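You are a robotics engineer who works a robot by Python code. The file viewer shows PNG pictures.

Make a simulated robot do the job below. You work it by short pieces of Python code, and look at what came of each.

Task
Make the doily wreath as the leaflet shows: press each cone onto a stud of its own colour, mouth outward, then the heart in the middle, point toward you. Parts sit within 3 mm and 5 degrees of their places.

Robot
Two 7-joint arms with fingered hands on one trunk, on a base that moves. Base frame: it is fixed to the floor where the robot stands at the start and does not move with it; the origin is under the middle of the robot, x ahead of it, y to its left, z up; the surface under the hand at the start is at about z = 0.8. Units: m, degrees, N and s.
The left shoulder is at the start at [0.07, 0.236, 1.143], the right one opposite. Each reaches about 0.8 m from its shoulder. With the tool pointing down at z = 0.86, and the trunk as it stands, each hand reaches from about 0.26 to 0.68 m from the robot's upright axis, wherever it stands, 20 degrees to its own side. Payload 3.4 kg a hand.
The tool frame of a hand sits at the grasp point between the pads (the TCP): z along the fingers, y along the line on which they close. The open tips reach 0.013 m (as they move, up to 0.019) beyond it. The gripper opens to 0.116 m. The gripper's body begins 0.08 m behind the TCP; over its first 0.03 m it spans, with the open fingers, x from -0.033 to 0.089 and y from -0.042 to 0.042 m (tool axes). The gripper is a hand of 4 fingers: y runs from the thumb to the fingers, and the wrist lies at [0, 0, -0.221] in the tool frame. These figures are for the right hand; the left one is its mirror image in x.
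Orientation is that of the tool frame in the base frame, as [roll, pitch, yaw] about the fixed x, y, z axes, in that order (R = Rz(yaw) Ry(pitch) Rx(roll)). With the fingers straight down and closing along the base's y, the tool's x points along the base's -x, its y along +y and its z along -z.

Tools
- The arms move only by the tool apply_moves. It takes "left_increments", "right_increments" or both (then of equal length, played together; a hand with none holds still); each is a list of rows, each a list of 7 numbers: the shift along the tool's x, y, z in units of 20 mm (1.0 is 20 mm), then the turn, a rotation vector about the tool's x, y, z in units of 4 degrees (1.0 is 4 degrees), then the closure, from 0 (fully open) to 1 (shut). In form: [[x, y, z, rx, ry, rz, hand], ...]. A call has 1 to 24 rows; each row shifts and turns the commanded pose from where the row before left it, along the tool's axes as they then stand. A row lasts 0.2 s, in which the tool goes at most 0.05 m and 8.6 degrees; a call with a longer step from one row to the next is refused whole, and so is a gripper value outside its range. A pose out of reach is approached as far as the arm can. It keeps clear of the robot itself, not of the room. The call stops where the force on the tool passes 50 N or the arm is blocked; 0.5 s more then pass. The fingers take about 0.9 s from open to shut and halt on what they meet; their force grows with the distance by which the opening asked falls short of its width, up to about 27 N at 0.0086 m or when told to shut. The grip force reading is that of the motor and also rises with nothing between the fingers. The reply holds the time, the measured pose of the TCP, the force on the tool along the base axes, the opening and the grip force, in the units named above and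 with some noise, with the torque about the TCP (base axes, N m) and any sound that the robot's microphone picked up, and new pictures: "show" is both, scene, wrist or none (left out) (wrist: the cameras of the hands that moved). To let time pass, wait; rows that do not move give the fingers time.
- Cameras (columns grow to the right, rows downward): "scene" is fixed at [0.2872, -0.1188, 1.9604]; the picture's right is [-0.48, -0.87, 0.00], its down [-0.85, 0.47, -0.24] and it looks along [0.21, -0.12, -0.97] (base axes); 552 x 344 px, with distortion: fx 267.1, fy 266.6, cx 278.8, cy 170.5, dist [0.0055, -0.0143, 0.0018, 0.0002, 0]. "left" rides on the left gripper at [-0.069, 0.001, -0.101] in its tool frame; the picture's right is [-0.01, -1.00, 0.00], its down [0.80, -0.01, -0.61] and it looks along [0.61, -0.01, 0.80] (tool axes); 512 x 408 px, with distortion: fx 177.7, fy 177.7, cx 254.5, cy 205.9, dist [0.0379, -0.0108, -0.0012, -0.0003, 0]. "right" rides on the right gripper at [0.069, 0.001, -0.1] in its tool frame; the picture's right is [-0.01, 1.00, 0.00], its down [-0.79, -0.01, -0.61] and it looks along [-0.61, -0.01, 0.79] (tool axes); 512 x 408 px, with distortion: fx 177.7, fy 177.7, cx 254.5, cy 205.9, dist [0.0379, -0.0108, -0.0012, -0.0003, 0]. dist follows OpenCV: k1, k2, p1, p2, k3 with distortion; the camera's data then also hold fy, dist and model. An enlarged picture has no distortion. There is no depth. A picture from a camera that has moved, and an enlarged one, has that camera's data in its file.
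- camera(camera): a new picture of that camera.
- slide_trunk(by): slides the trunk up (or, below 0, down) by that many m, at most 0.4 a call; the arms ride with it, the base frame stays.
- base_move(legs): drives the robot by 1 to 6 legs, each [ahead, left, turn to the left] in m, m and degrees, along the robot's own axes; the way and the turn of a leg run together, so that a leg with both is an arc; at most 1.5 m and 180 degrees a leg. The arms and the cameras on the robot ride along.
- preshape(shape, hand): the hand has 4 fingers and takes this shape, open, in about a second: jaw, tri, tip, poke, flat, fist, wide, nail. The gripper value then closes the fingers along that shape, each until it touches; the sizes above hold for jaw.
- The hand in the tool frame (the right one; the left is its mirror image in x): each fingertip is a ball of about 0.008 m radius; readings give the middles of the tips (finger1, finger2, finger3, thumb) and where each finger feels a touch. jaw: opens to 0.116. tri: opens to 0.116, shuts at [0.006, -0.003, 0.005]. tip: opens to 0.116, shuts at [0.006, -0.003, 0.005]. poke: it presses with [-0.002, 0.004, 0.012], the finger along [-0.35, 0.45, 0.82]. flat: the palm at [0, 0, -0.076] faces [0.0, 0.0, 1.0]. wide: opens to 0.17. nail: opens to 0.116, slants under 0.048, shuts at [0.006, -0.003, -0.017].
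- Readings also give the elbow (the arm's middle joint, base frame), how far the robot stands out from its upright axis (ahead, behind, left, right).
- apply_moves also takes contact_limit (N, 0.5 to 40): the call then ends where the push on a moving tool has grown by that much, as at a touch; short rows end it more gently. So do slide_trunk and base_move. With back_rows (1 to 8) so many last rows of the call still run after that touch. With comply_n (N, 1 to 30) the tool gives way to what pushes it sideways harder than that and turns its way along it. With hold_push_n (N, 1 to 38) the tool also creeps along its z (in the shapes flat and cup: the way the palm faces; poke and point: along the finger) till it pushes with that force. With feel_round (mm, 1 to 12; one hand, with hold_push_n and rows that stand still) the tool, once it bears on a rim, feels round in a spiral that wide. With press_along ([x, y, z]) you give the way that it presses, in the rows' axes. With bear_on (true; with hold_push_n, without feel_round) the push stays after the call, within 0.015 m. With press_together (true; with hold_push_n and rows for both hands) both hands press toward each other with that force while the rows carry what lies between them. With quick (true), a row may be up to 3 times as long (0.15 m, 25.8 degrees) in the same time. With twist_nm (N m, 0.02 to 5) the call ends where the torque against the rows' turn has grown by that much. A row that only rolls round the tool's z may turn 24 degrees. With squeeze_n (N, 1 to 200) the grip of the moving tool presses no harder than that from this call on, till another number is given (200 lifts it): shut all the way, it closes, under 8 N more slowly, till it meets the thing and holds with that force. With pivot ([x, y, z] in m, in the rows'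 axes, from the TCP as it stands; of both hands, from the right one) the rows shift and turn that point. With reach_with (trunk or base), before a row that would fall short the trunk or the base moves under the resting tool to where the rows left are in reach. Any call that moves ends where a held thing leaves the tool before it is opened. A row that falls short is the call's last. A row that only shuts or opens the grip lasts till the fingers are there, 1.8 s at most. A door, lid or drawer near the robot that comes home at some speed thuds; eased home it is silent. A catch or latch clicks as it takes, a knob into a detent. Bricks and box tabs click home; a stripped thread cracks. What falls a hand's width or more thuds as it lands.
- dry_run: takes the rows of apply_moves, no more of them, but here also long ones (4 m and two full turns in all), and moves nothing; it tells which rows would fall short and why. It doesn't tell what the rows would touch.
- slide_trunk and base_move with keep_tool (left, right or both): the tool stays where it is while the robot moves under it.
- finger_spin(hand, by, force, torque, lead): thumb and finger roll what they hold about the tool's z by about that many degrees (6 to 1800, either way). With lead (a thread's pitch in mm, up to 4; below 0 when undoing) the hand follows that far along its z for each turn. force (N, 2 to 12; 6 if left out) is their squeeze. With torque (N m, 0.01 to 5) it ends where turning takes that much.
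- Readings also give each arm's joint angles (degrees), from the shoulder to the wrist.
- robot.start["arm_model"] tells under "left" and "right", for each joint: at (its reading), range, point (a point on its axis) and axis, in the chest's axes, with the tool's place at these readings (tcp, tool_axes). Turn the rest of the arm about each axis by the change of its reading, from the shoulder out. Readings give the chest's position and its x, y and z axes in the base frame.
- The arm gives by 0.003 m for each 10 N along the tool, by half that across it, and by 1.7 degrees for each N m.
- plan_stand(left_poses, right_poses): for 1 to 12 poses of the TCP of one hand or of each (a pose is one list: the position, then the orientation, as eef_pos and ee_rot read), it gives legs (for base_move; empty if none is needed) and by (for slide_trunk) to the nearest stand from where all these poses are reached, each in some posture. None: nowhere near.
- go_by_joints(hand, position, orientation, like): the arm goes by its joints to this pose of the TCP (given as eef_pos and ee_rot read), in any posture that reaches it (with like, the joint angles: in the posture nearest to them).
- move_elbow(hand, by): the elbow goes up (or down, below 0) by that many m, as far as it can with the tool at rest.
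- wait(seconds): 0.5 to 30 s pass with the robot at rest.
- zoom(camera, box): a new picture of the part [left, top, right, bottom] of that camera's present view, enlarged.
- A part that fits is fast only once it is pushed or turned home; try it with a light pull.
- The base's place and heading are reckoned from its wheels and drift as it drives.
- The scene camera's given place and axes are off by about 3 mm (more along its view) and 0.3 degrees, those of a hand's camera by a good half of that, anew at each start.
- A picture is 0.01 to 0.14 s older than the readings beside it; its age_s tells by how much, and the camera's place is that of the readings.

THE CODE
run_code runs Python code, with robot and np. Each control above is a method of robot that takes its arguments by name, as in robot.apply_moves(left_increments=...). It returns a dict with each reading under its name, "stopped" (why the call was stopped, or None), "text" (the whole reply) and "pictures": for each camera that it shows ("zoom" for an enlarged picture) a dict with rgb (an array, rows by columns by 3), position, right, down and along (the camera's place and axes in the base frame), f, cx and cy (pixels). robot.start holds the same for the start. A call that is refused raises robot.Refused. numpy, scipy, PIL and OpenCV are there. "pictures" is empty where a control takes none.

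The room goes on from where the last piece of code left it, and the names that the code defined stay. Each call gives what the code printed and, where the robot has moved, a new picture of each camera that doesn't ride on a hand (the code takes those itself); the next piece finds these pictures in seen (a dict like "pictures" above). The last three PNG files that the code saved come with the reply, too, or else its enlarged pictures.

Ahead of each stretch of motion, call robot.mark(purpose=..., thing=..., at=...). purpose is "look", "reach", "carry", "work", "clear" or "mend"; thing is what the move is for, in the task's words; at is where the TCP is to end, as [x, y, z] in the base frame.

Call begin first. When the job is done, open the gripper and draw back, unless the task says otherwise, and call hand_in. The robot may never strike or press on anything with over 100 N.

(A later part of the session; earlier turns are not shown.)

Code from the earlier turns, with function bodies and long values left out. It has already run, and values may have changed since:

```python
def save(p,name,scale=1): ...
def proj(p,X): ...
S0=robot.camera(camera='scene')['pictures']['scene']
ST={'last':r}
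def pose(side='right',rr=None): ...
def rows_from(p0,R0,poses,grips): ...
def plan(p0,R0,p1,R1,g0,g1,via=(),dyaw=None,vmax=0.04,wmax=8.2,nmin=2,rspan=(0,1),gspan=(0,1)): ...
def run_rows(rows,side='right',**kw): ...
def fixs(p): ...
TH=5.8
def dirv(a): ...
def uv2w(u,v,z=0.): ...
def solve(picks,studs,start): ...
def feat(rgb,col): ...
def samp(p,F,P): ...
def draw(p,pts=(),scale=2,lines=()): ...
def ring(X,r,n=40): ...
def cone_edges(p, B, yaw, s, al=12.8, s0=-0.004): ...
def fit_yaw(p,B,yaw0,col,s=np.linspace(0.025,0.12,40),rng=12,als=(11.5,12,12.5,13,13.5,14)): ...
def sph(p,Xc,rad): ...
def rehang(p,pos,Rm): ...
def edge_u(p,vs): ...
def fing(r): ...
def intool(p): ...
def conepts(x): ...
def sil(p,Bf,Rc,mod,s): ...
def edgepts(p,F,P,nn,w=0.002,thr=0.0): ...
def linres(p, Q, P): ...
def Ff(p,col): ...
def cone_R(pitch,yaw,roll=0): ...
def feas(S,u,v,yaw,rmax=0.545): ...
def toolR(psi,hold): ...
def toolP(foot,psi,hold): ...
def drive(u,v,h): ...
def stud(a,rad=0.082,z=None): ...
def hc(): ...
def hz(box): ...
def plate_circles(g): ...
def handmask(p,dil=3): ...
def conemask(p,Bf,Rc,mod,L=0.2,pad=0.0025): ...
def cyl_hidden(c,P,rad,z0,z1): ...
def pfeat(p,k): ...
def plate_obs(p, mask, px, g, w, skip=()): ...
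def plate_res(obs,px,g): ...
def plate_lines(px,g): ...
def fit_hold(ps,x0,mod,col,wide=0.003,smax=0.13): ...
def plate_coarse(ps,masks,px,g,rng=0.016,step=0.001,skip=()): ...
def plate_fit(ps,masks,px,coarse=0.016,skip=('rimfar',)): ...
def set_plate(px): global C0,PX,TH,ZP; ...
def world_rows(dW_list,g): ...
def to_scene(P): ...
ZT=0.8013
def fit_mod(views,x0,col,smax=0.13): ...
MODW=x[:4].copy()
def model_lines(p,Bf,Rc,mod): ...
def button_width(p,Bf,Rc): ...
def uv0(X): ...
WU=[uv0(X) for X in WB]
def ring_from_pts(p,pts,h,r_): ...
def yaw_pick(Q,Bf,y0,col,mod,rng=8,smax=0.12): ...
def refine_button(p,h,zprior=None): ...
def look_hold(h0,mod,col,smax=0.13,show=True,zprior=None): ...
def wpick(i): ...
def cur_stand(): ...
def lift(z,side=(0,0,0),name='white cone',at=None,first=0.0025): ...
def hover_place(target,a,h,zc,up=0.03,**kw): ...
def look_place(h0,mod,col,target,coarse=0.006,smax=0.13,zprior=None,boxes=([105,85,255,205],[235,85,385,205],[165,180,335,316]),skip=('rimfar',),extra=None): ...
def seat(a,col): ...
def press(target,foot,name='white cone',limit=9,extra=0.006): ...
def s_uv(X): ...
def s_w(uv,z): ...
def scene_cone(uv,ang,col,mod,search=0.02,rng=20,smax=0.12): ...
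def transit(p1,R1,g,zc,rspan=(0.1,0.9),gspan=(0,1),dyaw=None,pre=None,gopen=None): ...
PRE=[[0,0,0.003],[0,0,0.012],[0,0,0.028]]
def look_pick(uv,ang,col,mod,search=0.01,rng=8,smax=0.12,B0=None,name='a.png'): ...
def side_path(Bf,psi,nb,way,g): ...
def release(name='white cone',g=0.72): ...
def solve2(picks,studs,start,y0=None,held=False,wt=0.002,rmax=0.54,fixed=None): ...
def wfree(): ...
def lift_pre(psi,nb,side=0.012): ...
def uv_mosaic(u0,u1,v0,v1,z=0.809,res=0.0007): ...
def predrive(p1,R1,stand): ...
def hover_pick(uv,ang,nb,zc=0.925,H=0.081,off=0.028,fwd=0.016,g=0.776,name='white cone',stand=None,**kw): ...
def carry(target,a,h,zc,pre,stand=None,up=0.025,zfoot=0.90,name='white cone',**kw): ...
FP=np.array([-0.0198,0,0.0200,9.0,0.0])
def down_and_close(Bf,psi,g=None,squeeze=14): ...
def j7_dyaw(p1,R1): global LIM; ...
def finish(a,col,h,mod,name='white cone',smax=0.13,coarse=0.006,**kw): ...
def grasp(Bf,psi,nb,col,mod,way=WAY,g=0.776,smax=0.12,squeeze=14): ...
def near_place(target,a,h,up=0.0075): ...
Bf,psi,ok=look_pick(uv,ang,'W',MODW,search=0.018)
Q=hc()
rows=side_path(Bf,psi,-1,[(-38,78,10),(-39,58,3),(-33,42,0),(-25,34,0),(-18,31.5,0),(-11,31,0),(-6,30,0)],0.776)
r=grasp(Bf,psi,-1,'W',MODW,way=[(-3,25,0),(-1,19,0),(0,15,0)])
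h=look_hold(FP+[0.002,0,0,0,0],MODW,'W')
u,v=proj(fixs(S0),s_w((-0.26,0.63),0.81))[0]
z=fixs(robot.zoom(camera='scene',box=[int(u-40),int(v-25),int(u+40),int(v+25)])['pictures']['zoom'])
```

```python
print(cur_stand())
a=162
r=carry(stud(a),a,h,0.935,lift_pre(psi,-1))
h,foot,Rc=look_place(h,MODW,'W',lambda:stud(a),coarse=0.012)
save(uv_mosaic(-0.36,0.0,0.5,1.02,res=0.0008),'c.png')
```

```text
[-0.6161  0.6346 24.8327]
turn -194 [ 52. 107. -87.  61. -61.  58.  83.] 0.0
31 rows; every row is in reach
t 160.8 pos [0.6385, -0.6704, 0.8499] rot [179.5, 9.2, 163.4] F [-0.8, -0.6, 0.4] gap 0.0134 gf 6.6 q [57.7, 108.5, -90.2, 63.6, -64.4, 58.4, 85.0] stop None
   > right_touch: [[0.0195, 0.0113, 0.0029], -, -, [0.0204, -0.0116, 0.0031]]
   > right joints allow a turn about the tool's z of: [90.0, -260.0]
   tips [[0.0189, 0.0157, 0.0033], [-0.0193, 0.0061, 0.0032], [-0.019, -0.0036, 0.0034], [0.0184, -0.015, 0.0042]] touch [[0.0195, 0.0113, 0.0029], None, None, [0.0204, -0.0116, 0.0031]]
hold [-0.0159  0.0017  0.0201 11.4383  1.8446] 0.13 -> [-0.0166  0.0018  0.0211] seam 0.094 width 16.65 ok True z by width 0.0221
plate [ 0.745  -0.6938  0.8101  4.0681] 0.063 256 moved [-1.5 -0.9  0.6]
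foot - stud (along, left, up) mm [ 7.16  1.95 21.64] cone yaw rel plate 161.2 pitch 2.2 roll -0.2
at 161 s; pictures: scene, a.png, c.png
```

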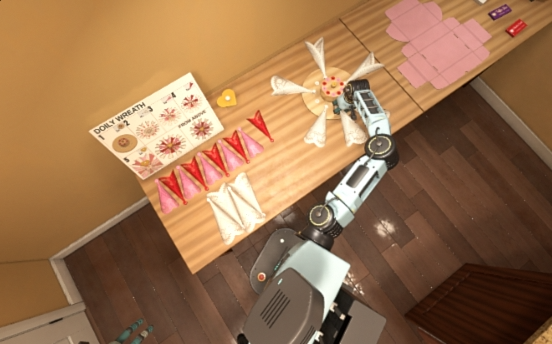

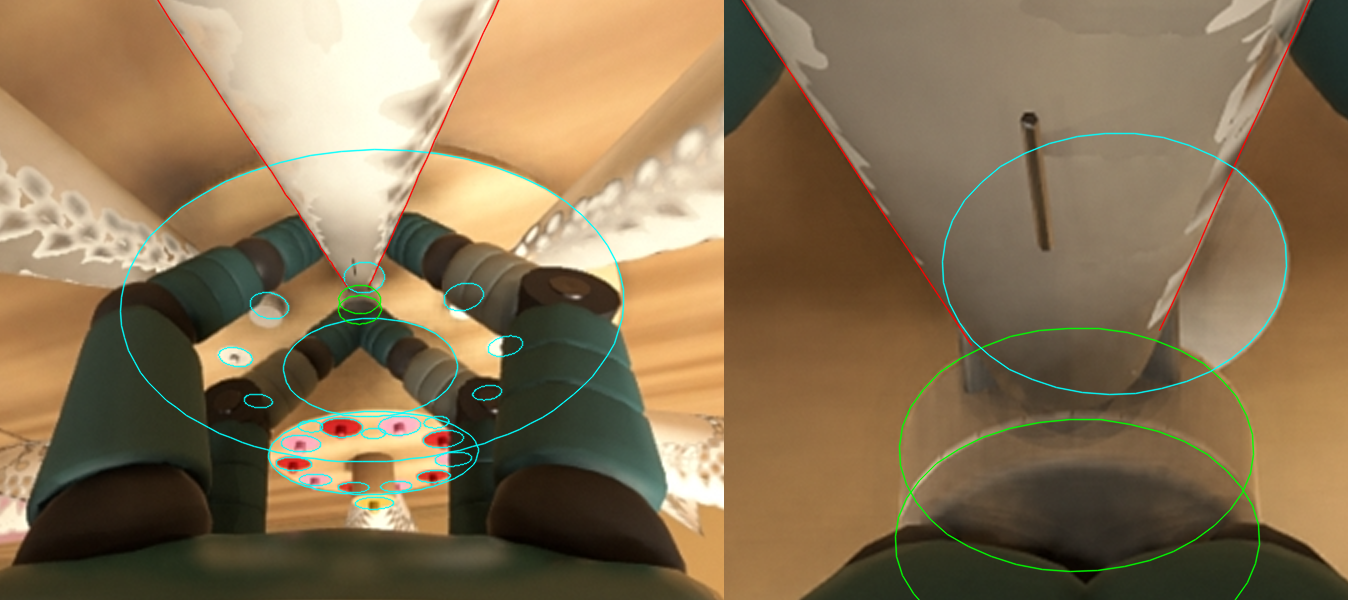

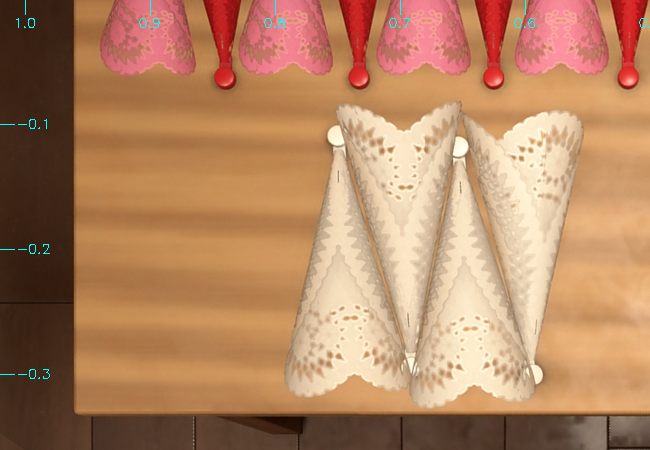

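```python
_lh=look_hold
def look_hold(h0,mod,col,smax=0.13,show=True,zprior=None):
    if zprior is None:
        t=np.array(ST['last']['right_fingertips']); zprior=0.0172+0.85*t[1:3,2].mean()
    return _lh(h0,mod,col,smax,show,zprior)
h=look_hold(h,MODW,'W',show=False)
h,foot,ok=finish(a,'W',h,MODW)
if ok: uv,ang=scene_cone((-0.109,0.751),182,'W',MODW,search=0.01)
```

```text
hold [-0.0166  0.0017  0.0211 11.4698  1.8452] 0.12 -> [-0.0165  0.0018  0.0211] seam 0.096 width 16.77 ok True z by width 0.0222
t 161.7 pos [0.6472, -0.6697, 0.8338] rot [179.7, 11.5, 164.6] F [-0.4, 0.2, -0.9] gap 0.013 gf 6.1 q [58.0, 107.3, -93.1, 63.6, -63.0, 53.4, 83.9] stop None
   > right_touch: [[0.0204, 0.0102, 0.0028], -, -, [0.0202, -0.0123, 0.003]]
   > right joints allow a turn about the tool's z of: [90.0, -260.0]
hold [-0.0166  0.0016  0.0211 11.1895  2.4089] 0.12 -> [-0.0162  0.0017  0.0209] seam 0.091 width 16.93 ok True z by width 0.0212
plate [ 0.7454 -0.6933  0.8101  4.2904] 0.054 218 moved [ 0.4  0.5 -0. ]
foot - stud (along, left, up) mm [-1.03 -0.91  6.52] cone yaw rel plate 162.7 pitch -0.3 roll 0.2
t 164.8 pos [0.6471, -0.6697, 0.8267] rot [179.7, 11.8, 164.5] F [0.0, 0.9, 4.6] gap 0.0134 gf 13.8 q [57.8, 106.6, -94.6, 62.7, -61.5, 52.0, 82.9] stop stopped in row 11 (right hand): the force on the tool changed by as much as was asked; the commanded pose now lies on the row's line, as far along as the tool got
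   > right_touch: [[0.0185, 0.0118, 0.0033], -, -, [0.0203, -0.0111, 0.0035]]
   > right joints allow a turn about the tool's z of: [90.0, -250.0]
   > heard: snap
   > stopped in row 11 (right hand): the force on the tool changed by as much as was asked; the commanded pose now lies on the row's line, as far along as the tool got
   tips [[0.0189, 0.0157, 0.0033], [-0.0195, 0.0059, 0.0033], [-0.0183, -0.004, 0.004], [0.0195, -0.0162, 0.004]] touch [[0.0185, 0.0118, 0.0033], None, None, [0.0203, -0.0111, 0.0035]]
SNAP True
hold [-0.0163  0.0026  0.0208 11.3076  2.9132] 0.11 -> [-0.0157  0.0026  0.0203] seam 0.111 width 17.52 ok False z by width 0.0209
plate [ 0.7465 -0.6919  0.8095  4.1018] 0.05 185 moved [ 1.1  1.4 -0.6]
foot - stud (along, left, up) mm [0.31 0.15 0.53] cone yaw rel plate 163.3 pitch -0.5 roll 0.3
scene: uv [-0.1088  0.7512] ang 184.2 score 0.22
at 165 s; pictures: scene, a.png, b.png
```

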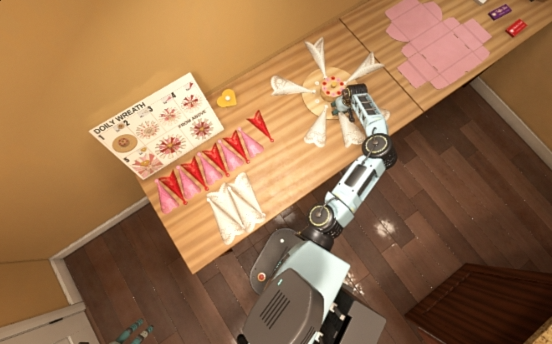

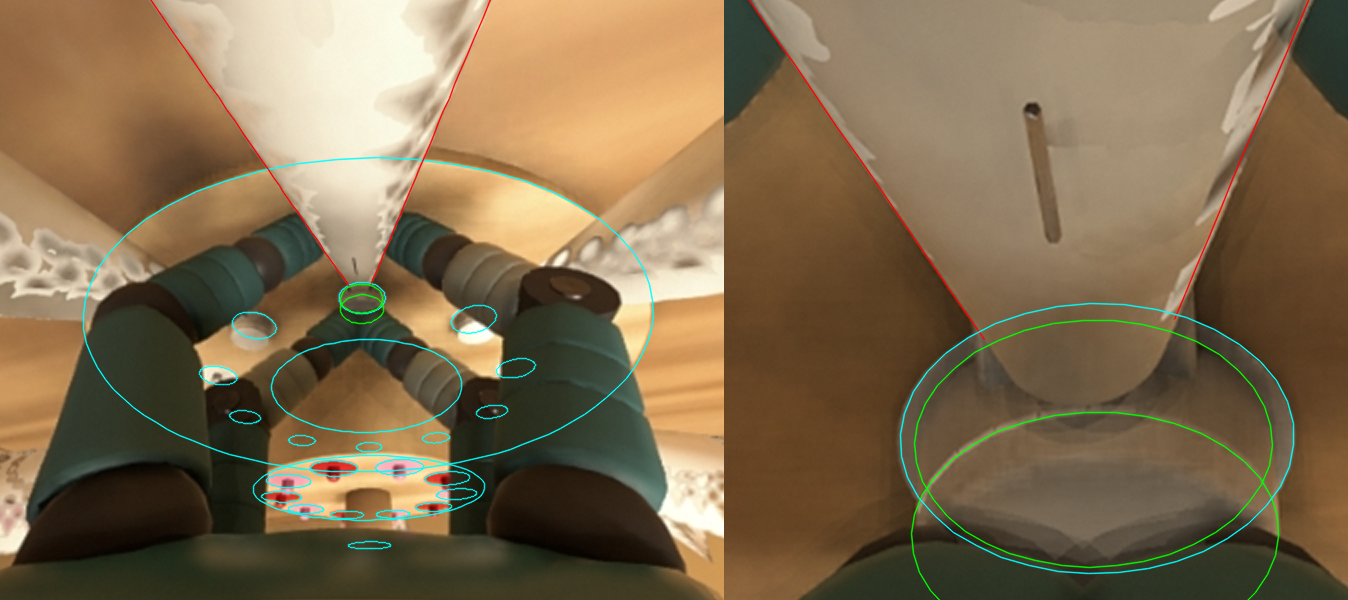

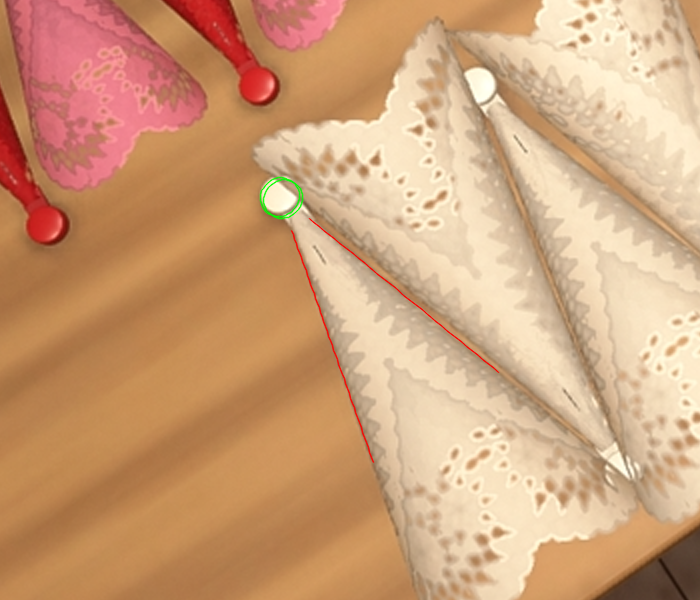

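```python
WU[7]=uv; WU[6]=np.array([-0.295,0.68]); WU[5]=np.array([-0.12,0.61]); WU[4]=np.array([-0.30,0.53])
solve2([wpick(i) for i in (7,6,5,4)],wfree(),cur_stand())
```

```text
cost 3.54
pick [-0.7  0.7  5. ] [  0.54   0.   148.86] -> stud 18 [-0.54  0.4  25.  ] [   0.46   -0.61 -102.48]
pick [-0.62  0.45 25.  ] [ 0.44  0.05 10.31] -> stud 234 [-0.62  0.45 25.  ] [ 0.25 -0.74 14.18]
pick [-0.7   0.55  5.  ] [  0.53   0.01 151.43] -> stud 306 [-0.54  0.35 25.  ] [  0.37  -0.68 -42.58]
pick [-0.54  0.35 25.  ] [ 0.34  0.04 28.45] -> stud 90 [-0.54  0.35 25.  ] [   0.4    -0.42 -132.4 ]
at 165 s; pictures: none, as the robot has not moved
```

```python
r=release()
r=hover_pick(uv,ang,+1,H=0.10,off=0.035,pre=PRE,zc=0.935,stand=(-0.68,0.70,4))
Bf,psi,ok=look_pick(uv,ang,'W',MODW,search=0.02); print(ok)
```

```text
t 166.7 pos [0.6458, -0.6702, 0.8261] rot [179.7, 11.5, 164.4] F [0.1, 1.7, 1.8] gap 0.035 gf 0.0 q [57.6, 106.5, -94.3, 62.7, -61.8, 52.3, 83.2] stop None
   > right_touch: [-, -, -, [0.0232, -0.0275, 0.0127]]
   > right joints allow a turn about the tool's z of: [90.0, -250.0]
   tips [[0.0186, 0.0242, 0.0041], [-0.0191, 0.024, 0.005], [-0.019, -0.0234, 0.0054], [0.0179, -0.0263, 0.0043]] touch [None, None, None, [0.0232, -0.0275, 0.0127]]
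turn 45 [ 89.  -3. -90.  53. -98.  85. 146.] 0.0
25 rows; every row is in reach
t 174.1 pos [0.5618, 0.2098, 0.9175] rot [179.9, 8.9, -150.9] F [-0.3, -0.5, 0.5] gap 0.0271 gf 0.0 q [76.5, -5.5, -66.3, 53.7, -123.3, 95.7, 142.5] stop None
   > right joints allow a turn about the tool's z of: [30.0, -310.0]
base [0.0154, -0.0414, 8.5] wanted [ 0.0182 -0.0424] 8.10178432305596
t 175.7 pos [0.5752, 0.0835, 0.9171] rot [179.9, 8.9, -171.6] F [0.1, 0.2, -1.1] gap 0.027 gf 0.1 q [76.5, -5.4, -66.3, 53.8, -123.3, 95.7, 142.5] stop None
button [0.5803 0.0483 0.8013] uv [-0.1128  0.7502] r 8.06 n 48 yaw rel 184.5
True
at 176 s; pictures: scene, a.png
```

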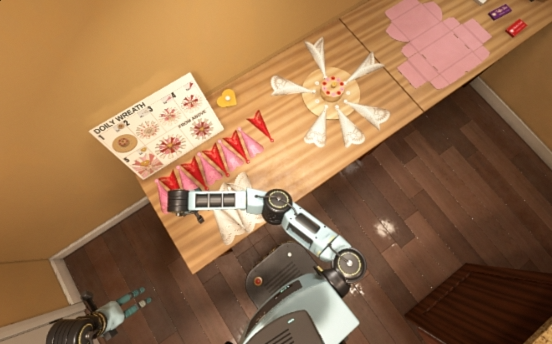

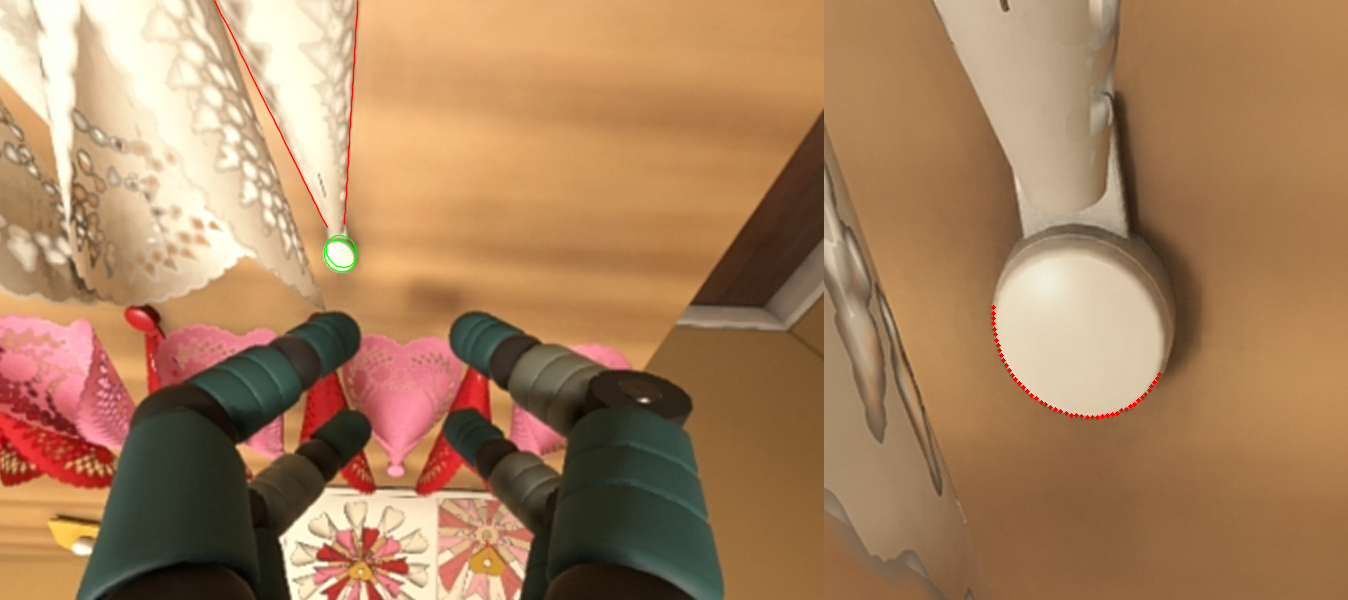

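```python
WAY2=[(-38,92,12),(-40,72,6),(-39,54,2),(-33,41,0),(-25,34,0),(-18,31.5,0),(-11,31,0),(-6,29.5,0),(-2,25,0),(0,19,0),(0,15,0)]
r=grasp(Bf,psi,+1,'W',MODW,way=WAY2)
h=look_hold(FP+[0.002,0,0,0,0],MODW,'W')
save(uv_mosaic(-0.36,0.0,0.42,0.9,res=0.0008),'c.png')
```

```text
t 178.3 pos [0.5552, 0.0446, 0.8249] rot [180.0, 8.9, -171.6] F [0.6, -0.2, 1.0] gap 0.0271 gf 0.0 q [65.0, 5.3, -71.1, 67.4, -126.7, 89.3, 146.4] stop None
   > right joints allow a turn about the tool's z of: [30.0, -320.0]
   tips [[0.0184, 0.0209, 0.0036], [-0.0189, 0.021, 0.0037], [-0.0186, -0.0206, 0.005], [0.0192, -0.0215, 0.0049]] touch None
button [0.5759 0.0467 0.8013] uv [-0.1174  0.7489] r 8.02 n 48 yaw rel 184.8
t 179.6 pos [0.5541, 0.044, 0.8175] rot [-179.9, 8.9, -171.0] F [-1.0, 0.0, 0.4] gap 0.0272 gf 0.1 q [64.4, 5.4, -71.5, 67.4, -126.9, 88.7, 146.1] stop stopped in row 3 (right hand): the force on the tool changed by as much as was asked; the commanded pose now lies on the row's line, as far along as the tool got
   > right joints allow a turn about the tool's z of: [40.0, -320.0]
   > stopped in row 3 (right hand): the force on the tool changed by as much as was asked; the commanded pose now lies on the row's line, as far along as the tool got
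   touch z 0.8175 planned 0.818
t 181.2 pos [0.5545, 0.0435, 0.8195] rot [-179.9, 9.0, -171.0] F [0.2, -0.8, 1.8] gap 0.0123 gf 5.4 q [64.5, 5.5, -71.5, 67.7, -126.9, 88.8, 146.1] stop None
   > right_touch: [[0.0199, 0.0117, 0.0035], -, -, [0.02, -0.0113, 0.0033]]
   > right joints allow a turn about the tool's z of: [40.0, -320.0]
   tips [[0.019, 0.0183, 0.0037], [-0.0194, 0.0062, 0.0051], [-0.0193, -0.0071, 0.0045], [0.0192, -0.0164, 0.0037]] touch [[0.0199, 0.0117, 0.0035], None, None, [0.02, -0.0113, 0.0033]]
hold [-0.0165  0.0006  0.0201  8.4858 -1.3627] 0.12 -> [-0.0167  0.0006  0.021 ] seam 0.108 width 16.88 ok True z by width 0.0207
at 181 s; pictures: scene, b.png, a.png, c.png
```

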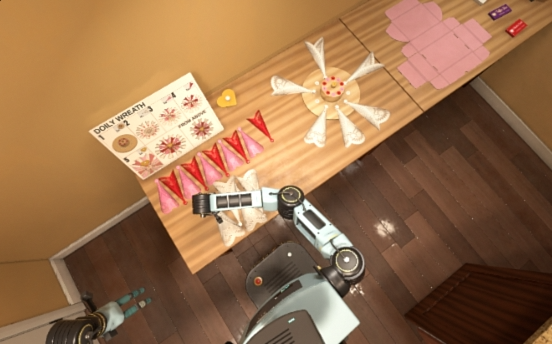

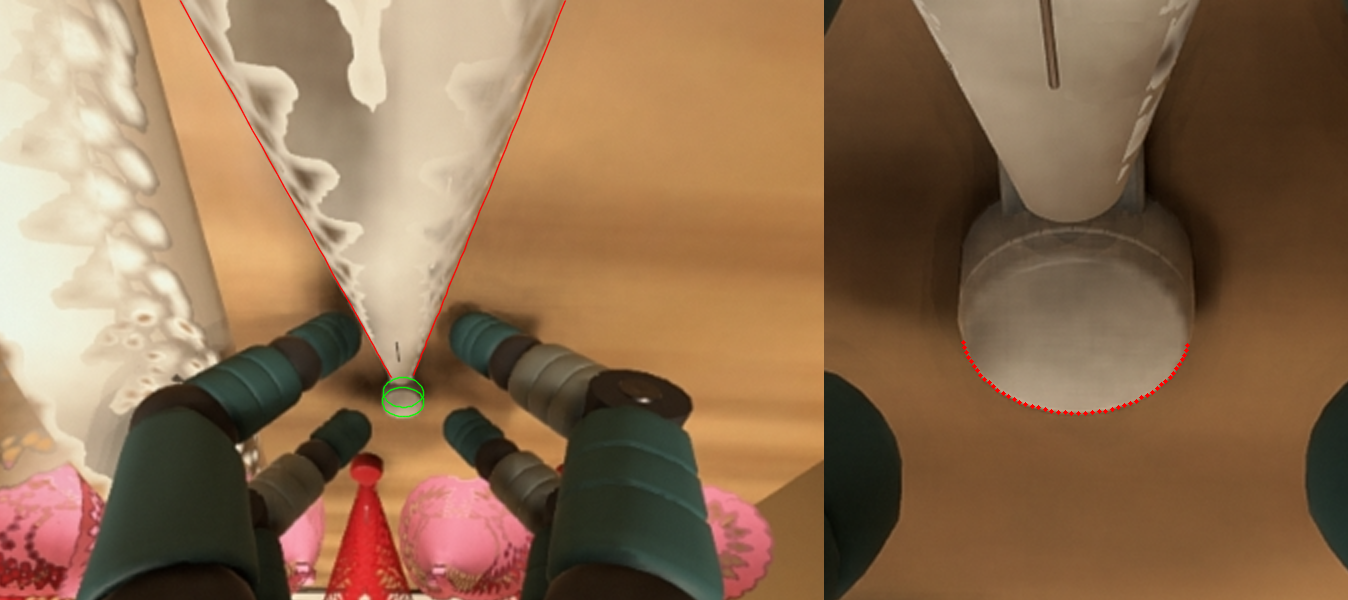

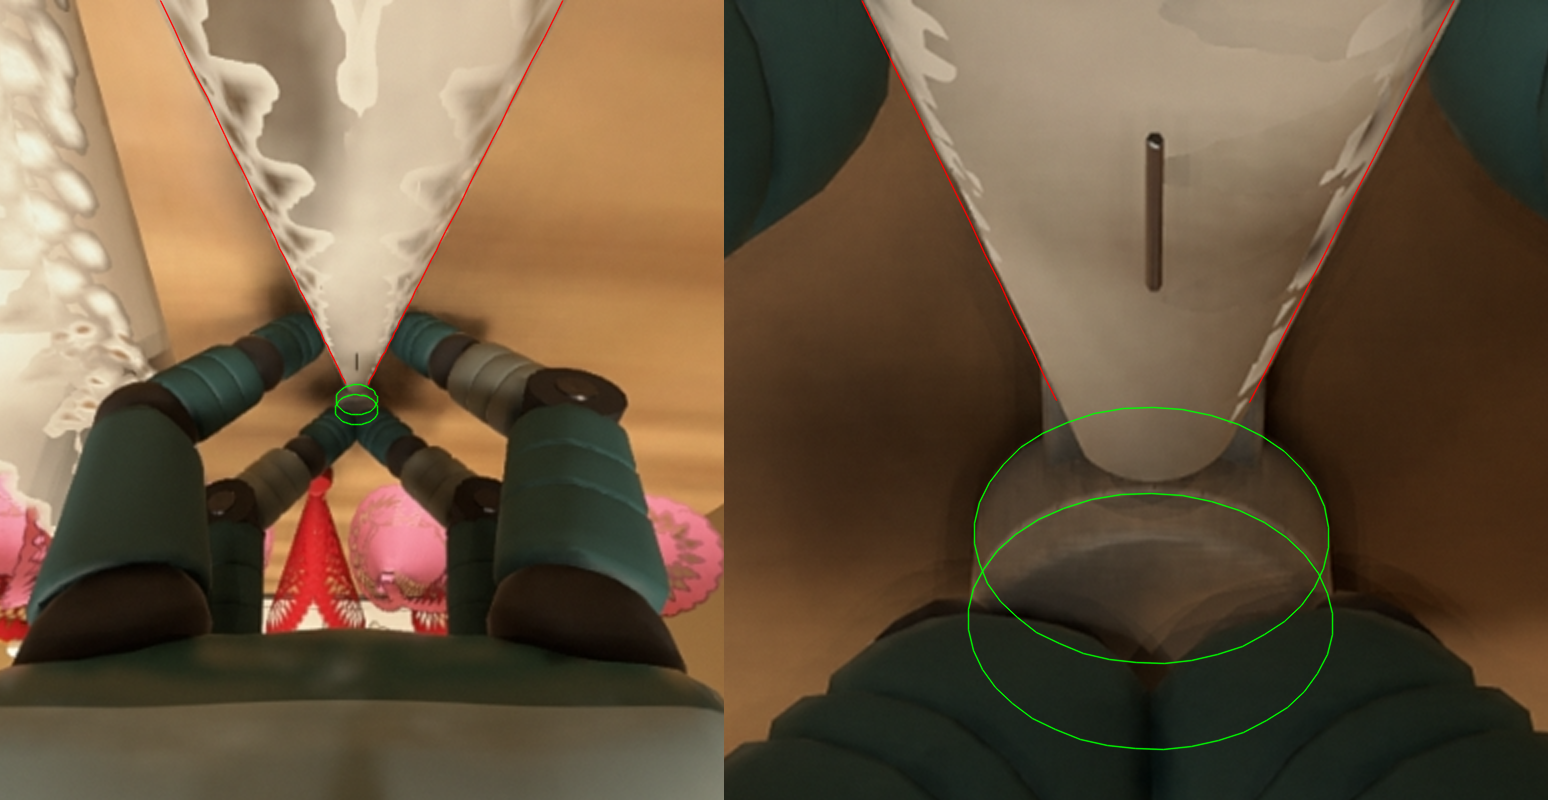

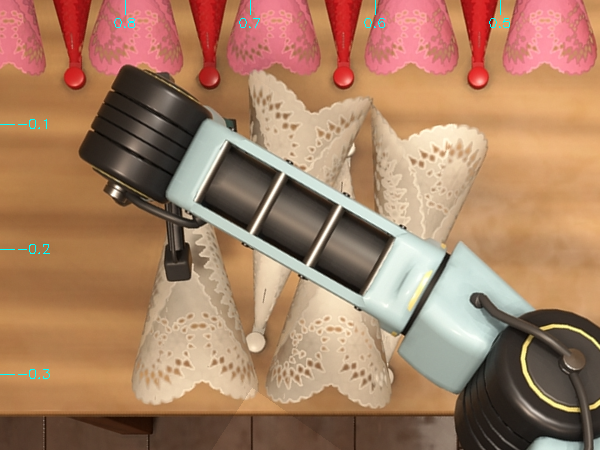

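```python
a=18
r=carry(stud(a),a,h,0.94,lift_pre(psi,+1),stand=(-0.535,0.39,24),zfoot=0.905)
HB=([125,75,275,195],[235,75,385,195],[165,160,335,296])
h,foot,Rc=look_place(h,MODW,'W',lambda:stud(a),coarse=0.025,boxes=HB)
save(uv_mosaic(-0.36,0.0,0.42,0.9,res=0.0008),'c.png')
```

```text
turn 175 [  76.   71.  -69.   59.  -99.  102. -100.] 0.0
28 rows; every row is in reach
t 188.7 pos [0.5327, -0.5539, 0.9238] rot [-179.5, 8.6, 4.2] F [-0.1, 0.0, -0.1] gap 0.013 gf 6.2 q [68.2, 70.5, -57.4, 59.8, -103.2, 105.0, -99.4] stop None
   > right_touch: [[0.0202, 0.0113, 0.0026], -, -, [0.02, -0.0103, 0.0031]]
   > right joints allow a turn about the tool's z of: [270.0, -70.0]
base [0.1819, -0.3413, 27.3] wanted [ 0.185  -0.3412] 28.10178432305596
t 191.4 pos [0.8392, -0.6595, 0.9229] rot [-179.6, 8.7, 22.7] F [-0.3, 0.2, -0.5] gap 0.0129 gf 6.3 q [68.2, 70.6, -57.3, 59.9, -103.2, 105.0, -99.2] stop None
   > right_touch: [[0.0195, 0.011, 0.0026], -, -, [0.0201, -0.0102, 0.0027]]
   tips [[0.0187, 0.0174, 0.0035], [-0.0189, 0.0055, 0.0042], [-0.0192, -0.0066, 0.0041], [0.0178, -0.0158, 0.0041]] touch [[0.0195, 0.011, 0.0026], None, None, [0.0201, -0.0102, 0.0027]]
hold [-0.0146  0.0005  0.0211 10.67   -0.9851] 0.13 -> [-0.0146  0.0006  0.021 ] seam 0.119 width 16.90 ok True z by width 0.0213
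plate [ 0.7456 -0.7029  0.8096  3.7257] 0.058 88 moved [ -0.9 -11.    0. ]
foot - stud (along, left, up) mm [ 3.46  4.94 94.78] cone yaw rel plate 17.9 pitch 2.0 roll 0.2
at 191 s; pictures: scene, a.png, c.png
```

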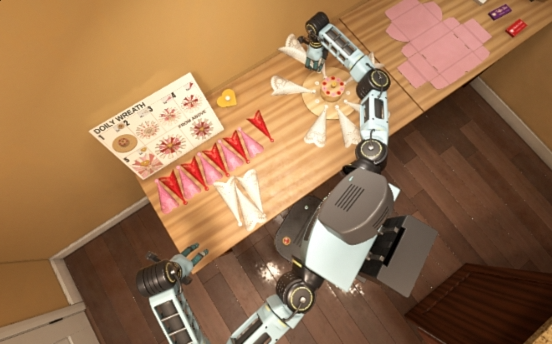

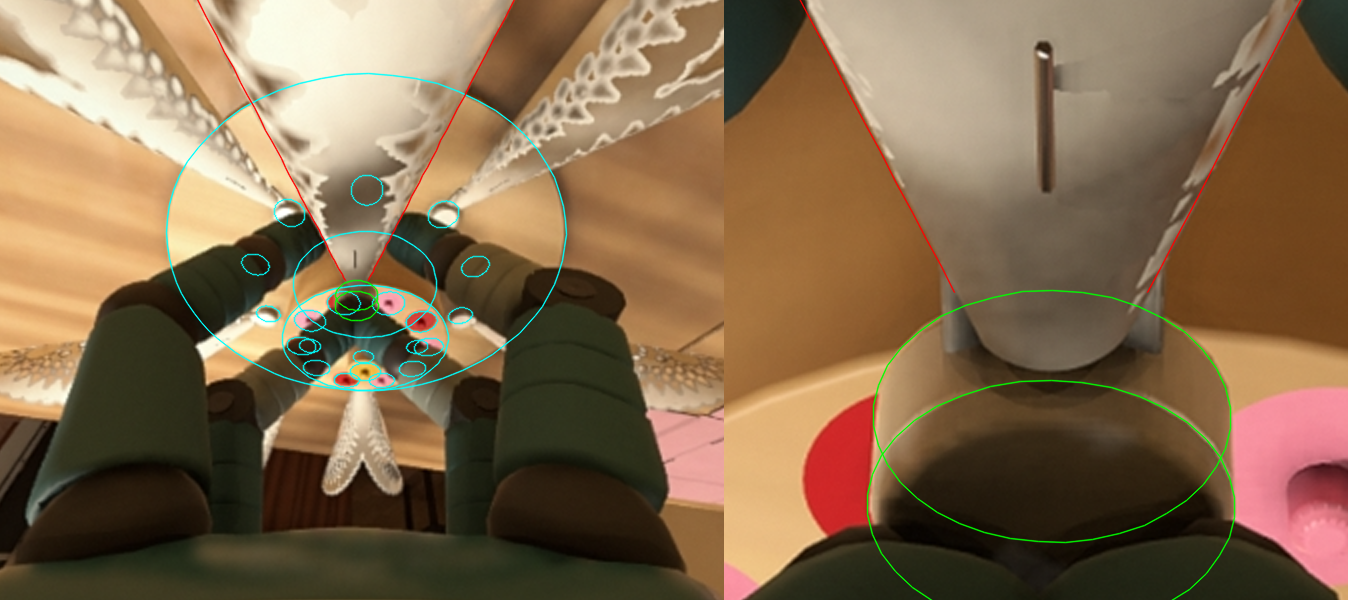

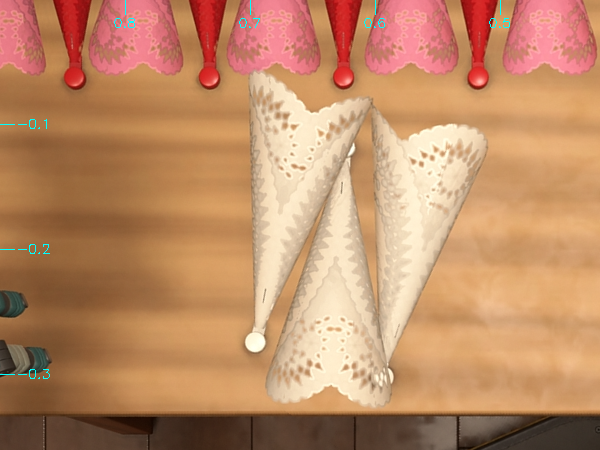

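```python
h,foot,ok=finish(a,'W',h,MODW)
if ok: uv,ang=scene_cone((-0.274,0.696),-12,'W',MODW,search=0.01)
```

```text
t 193.0 pos [0.8359, -0.6641, 0.8363] rot [-179.7, 10.5, 22.7] F [0.6, 0.2, 0.4] gap 0.0113 gf 5.8 q [59.5, 66.9, -59.9, 53.5, -102.1, 94.7, -101.5] stop None
   > right_touch: [[0.0201, 0.0124, 0.0044], -, -, [0.0203, -0.0093, 0.0039]]
   > right joints allow a turn about the tool's z of: [270.0, -70.0]
hold [-0.0146  0.0011  0.021  10.2544 -1.129 ] 0.11 -> [-0.0147  0.0011  0.0213] seam 0.067 width 16.82 ok True z by width 0.0218
plate [ 0.7443 -0.7023  0.8099  3.6943] 0.06 186 moved [-1.3  0.6  0.4]
foot - stud (along, left, up) mm [-1.17  0.37  8.06] cone yaw rel plate 17.8 pitch -0.2 roll 0.1
t 196.1 pos [0.8376, -0.6643, 0.8277] rot [179.9, 10.7, 22.6] F [-3.5, -0.5, 5.3] gap 0.0131 gf 14.1 q [59.5, 65.2, -60.4, 50.8, -102.8, 93.8, -102.4] stop stopped in row 12 (right hand): the force on the tool changed by as much as was asked; the commanded pose now lies on the row's line, as far along as the tool got
   > right_touch: [[0.0203, 0.0106, 0.0028], -, -, [0.0196, -0.0098, 0.0031]]
   > right joints allow a turn about the tool's z of: [270.0, -70.0]
   > heard: snap
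   > stopped in row 12 (right hand): the force on the tool changed by as much as was asked; the commanded pose now lies on the row's line, as far along as the tool got
   tips [[0.0191, 0.0159, 0.0036], [-0.0195, 0.0053, 0.0028], [-0.0189, -0.0058, 0.0023], [0.0188, -0.0152, 0.0034]] touch [[0.0203, 0.0106, 0.0028], None, None, [0.0196, -0.0098, 0.0031]]
SNAP True
hold [-0.0152  0.0003  0.0211 10.538  -1.9189] 0.11 -> [-0.0139  0.0003  0.0194] seam 0.055 width 16.98 ok False z by width 0.0212
plate [ 0.7446 -0.7021  0.8101  3.686 ] 0.056 175 moved [0.3 0.3 0.2]
foot - stud (along, left, up) mm [1.14 0.15 1.1 ] cone yaw rel plate 17.0 pitch -0.2 roll -0.5
scene: uv [-0.2738  0.6962] ang -13.5 score 0.31
at 196 s; pictures: scene, a.png, b.png
```

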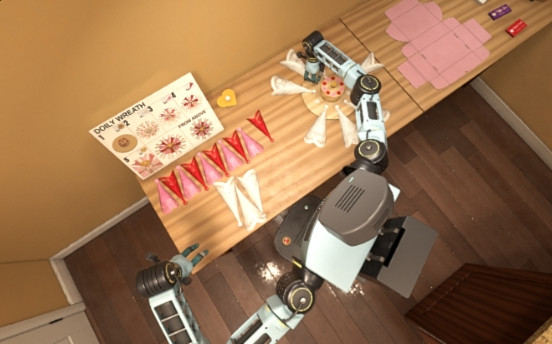

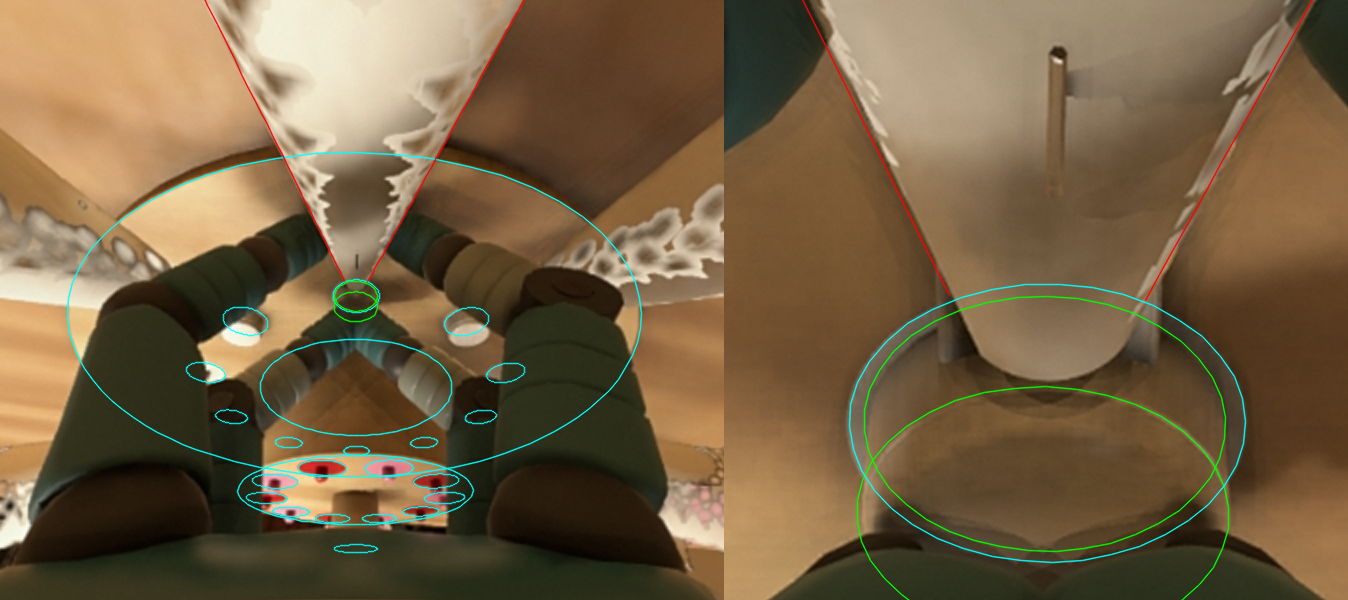

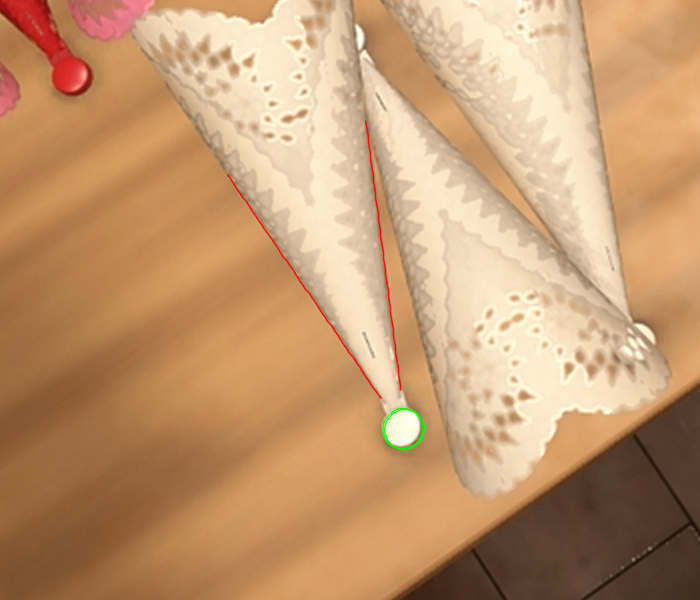

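```python
def test_pose(p1,R1,zc=0.93):
    p0,R0=pose(); dy=j7_dyaw(p1,R1); ps,_=plan(p0,R0,np.array(p1),R1,0,0,[np.r_[p0[:2],zc+0.05],np.r_[(p0[:2]+p1[:2])/2,zc],np.r_[p1[:2],zc+0.05]],dy,0.07,wmax=18)
    return robot.dry_run(right_increments=rows_from(p0,R0,ps[-24:],[0.77]*24))['text'].split('\n')[0]
B=uv2w(*uv,ZT); psi=ang+TH
print(cur_stand())
print(test_pose(toolP(B,psi,FP),toolR(psi,FP)))
print(test_pose(toolP(B+0.04*dirv(psi+90)-0.016*dirv(psi)+[0,0,0.08],psi,FP),toolR(psi,FP)))
```

```text
[-0.5384  0.3962 23.614 ]
turn -32 [ 75. -11. -93.  67. -95.  80.  25.] 0.0
every row is in reach
turn -32 [ 85. -22. -89.  53. -88.  86.  21.] 0.0
every row is in reach
at 196 s; pictures: scene
```

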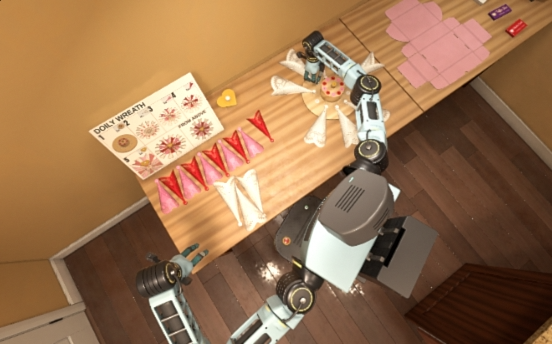

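```python
r=release()
r=hover_pick(uv,ang,-1,H=0.078,off=0.024,pre=PRE,zc=0.93)
Bf,psi,ok=look_pick(uv,ang,'W',MODW,search=0.015); print(ok)
```

```text
t 198.4 pos [0.8396, -0.6627, 0.8276] rot [179.9, 10.6, 22.7] F [-0.2, -0.6, 0.9] gap 0.0317 gf 0.1 q [59.4, 65.4, -60.3, 51.5, -102.7, 93.8, -102.1] stop None
   > right joints allow a turn about the tool's z of: [270.0, -70.0]
   tips [[0.0194, 0.0241, 0.0051], [-0.0185, 0.0235, 0.0052], [-0.019, -0.0237, 0.0038], [0.0194, -0.0244, 0.0056]] touch None
turn -33 [ 84. -18. -89.  61. -88.  86.  25.] 0.0
22 rows; every row is in reach
t 204.1 pos [0.437, -0.0033, 0.9018] rot [-179.7, 8.7, -9.7] F [-0.1, 0.4, -0.1] gap 0.0268 gf 0.0 q [79.2, -16.9, -82.0, 63.9, -96.6, 91.0, 26.6] stop None
   > right joints allow a turn about the tool's z of: [140.0, -190.0]
button [ 0.4249 -0.027   0.8013] uv [-0.2757  0.6943] r 8.11 n 48 yaw rel -13.5
True
at 204 s; pictures: scene, a.png
```

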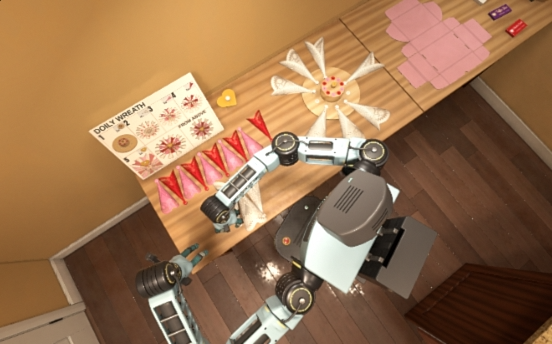

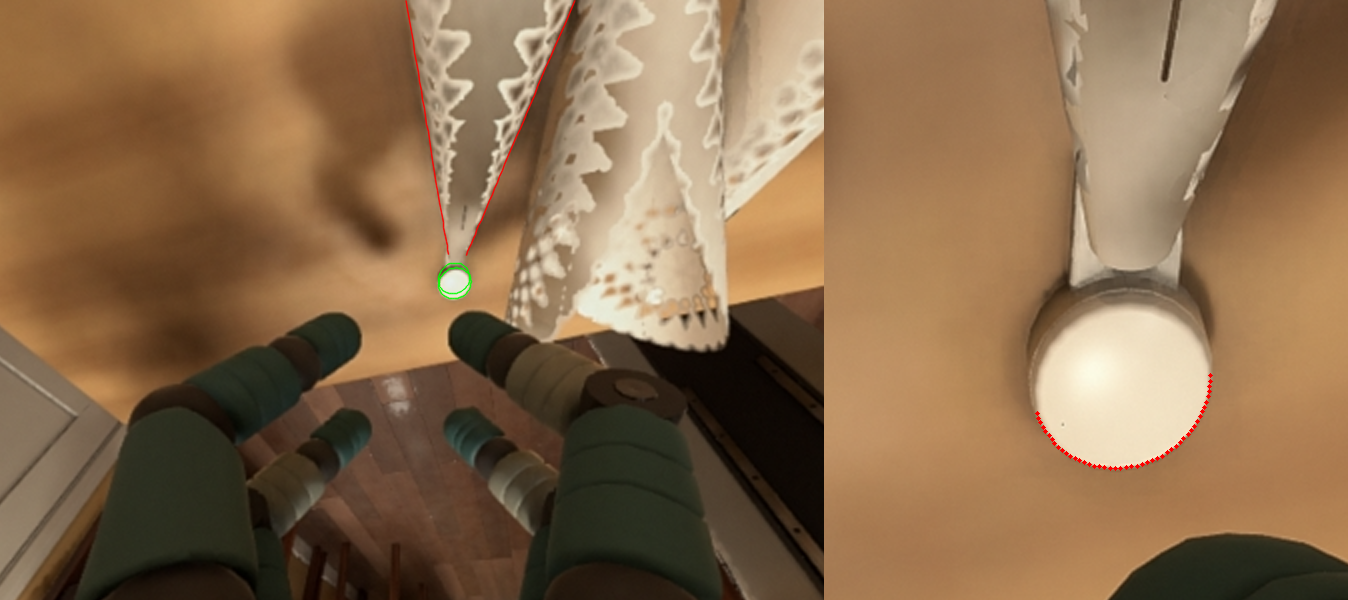

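```python
WAY3=[(-24,72,10),(-23,54,3),(-20,39,0),(-14,32,0),(-7,30,0),(-2,25,0),(0,19,0),(0,15,0)]
r=grasp(Bf,psi,-1,'W',MODW,way=WAY3)
h=look_hold(FP+[0.002,0,0,0,0],MODW,'W')
```

```text
t 206.2 pos [0.4443, -0.031, 0.822] rot [180.0, 9.5, -9.8] F [0.3, -0.3, -0.3] gap 0.0268 gf 0.0 q [71.5, -10.2, -88.6, 69.6, -100.3, 83.8, 26.1] stop None
   > right joints allow a turn about the tool's z of: [150.0, -190.0]
   tips [[0.0194, 0.0209, 0.0047], [-0.0193, 0.0209, 0.0049], [-0.0194, -0.0209, 0.0049], [0.0185, -0.0212, 0.0039]] touch None
button [ 0.4225 -0.0264  0.8013] uv [-0.278   0.6949] r 7.99 n 48 yaw rel -14.5
t 207.4 pos [0.4475, -0.0303, 0.8168] rot [179.9, 8.8, -10.7] F [-0.4, -0.8, 0.0] gap 0.0267 gf 0.0 q [71.4, -10.5, -89.1, 69.1, -100.9, 83.4, 27.2] stop stopped in row 3 (right hand): the force on the tool changed by as much as was asked; the commanded pose now lies on the row's line, as far along as the tool got
   > right joints allow a turn about the tool's z of: [150.0, -200.0]
   > stopped in row 3 (right hand): the force on the tool changed by as much as was asked; the commanded pose now lies on the row's line, as far along as the tool got
   touch z 0.8168 planned 0.818
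t 209.0 pos [0.4459, -0.0313, 0.8194] rot [-179.9, 8.8, -10.8] F [-0.1, 0.2, -0.6] gap 0.0135 gf 9.5 q [71.6, -10.4, -88.9, 69.3, -100.8, 83.5, 27.2] stop None
   > right_touch: [[0.0197, 0.011, 0.0038], -, -, [0.0205, -0.0118, 0.0036]]
   > right joints allow a turn about the tool's z of: [150.0, -200.0]
   tips [[0.019, 0.0169, 0.0039], [-0.0189, 0.0062, 0.0046], [-0.0189, -0.0069, 0.0037], [0.0192, -0.0187, 0.0043]] touch [[0.0197, 0.011, 0.0038], None, None, [0.0205, -0.0118, 0.0036]]
hold [-0.0187  0.0004  0.0198  8.4578 -0.5111] 0.07 -> [-0.0189  0.0003  0.0207] seam 0.057 width 16.75 ok False z by width 0.0200
at 209 s; pictures: scene, b.png, a.png
```

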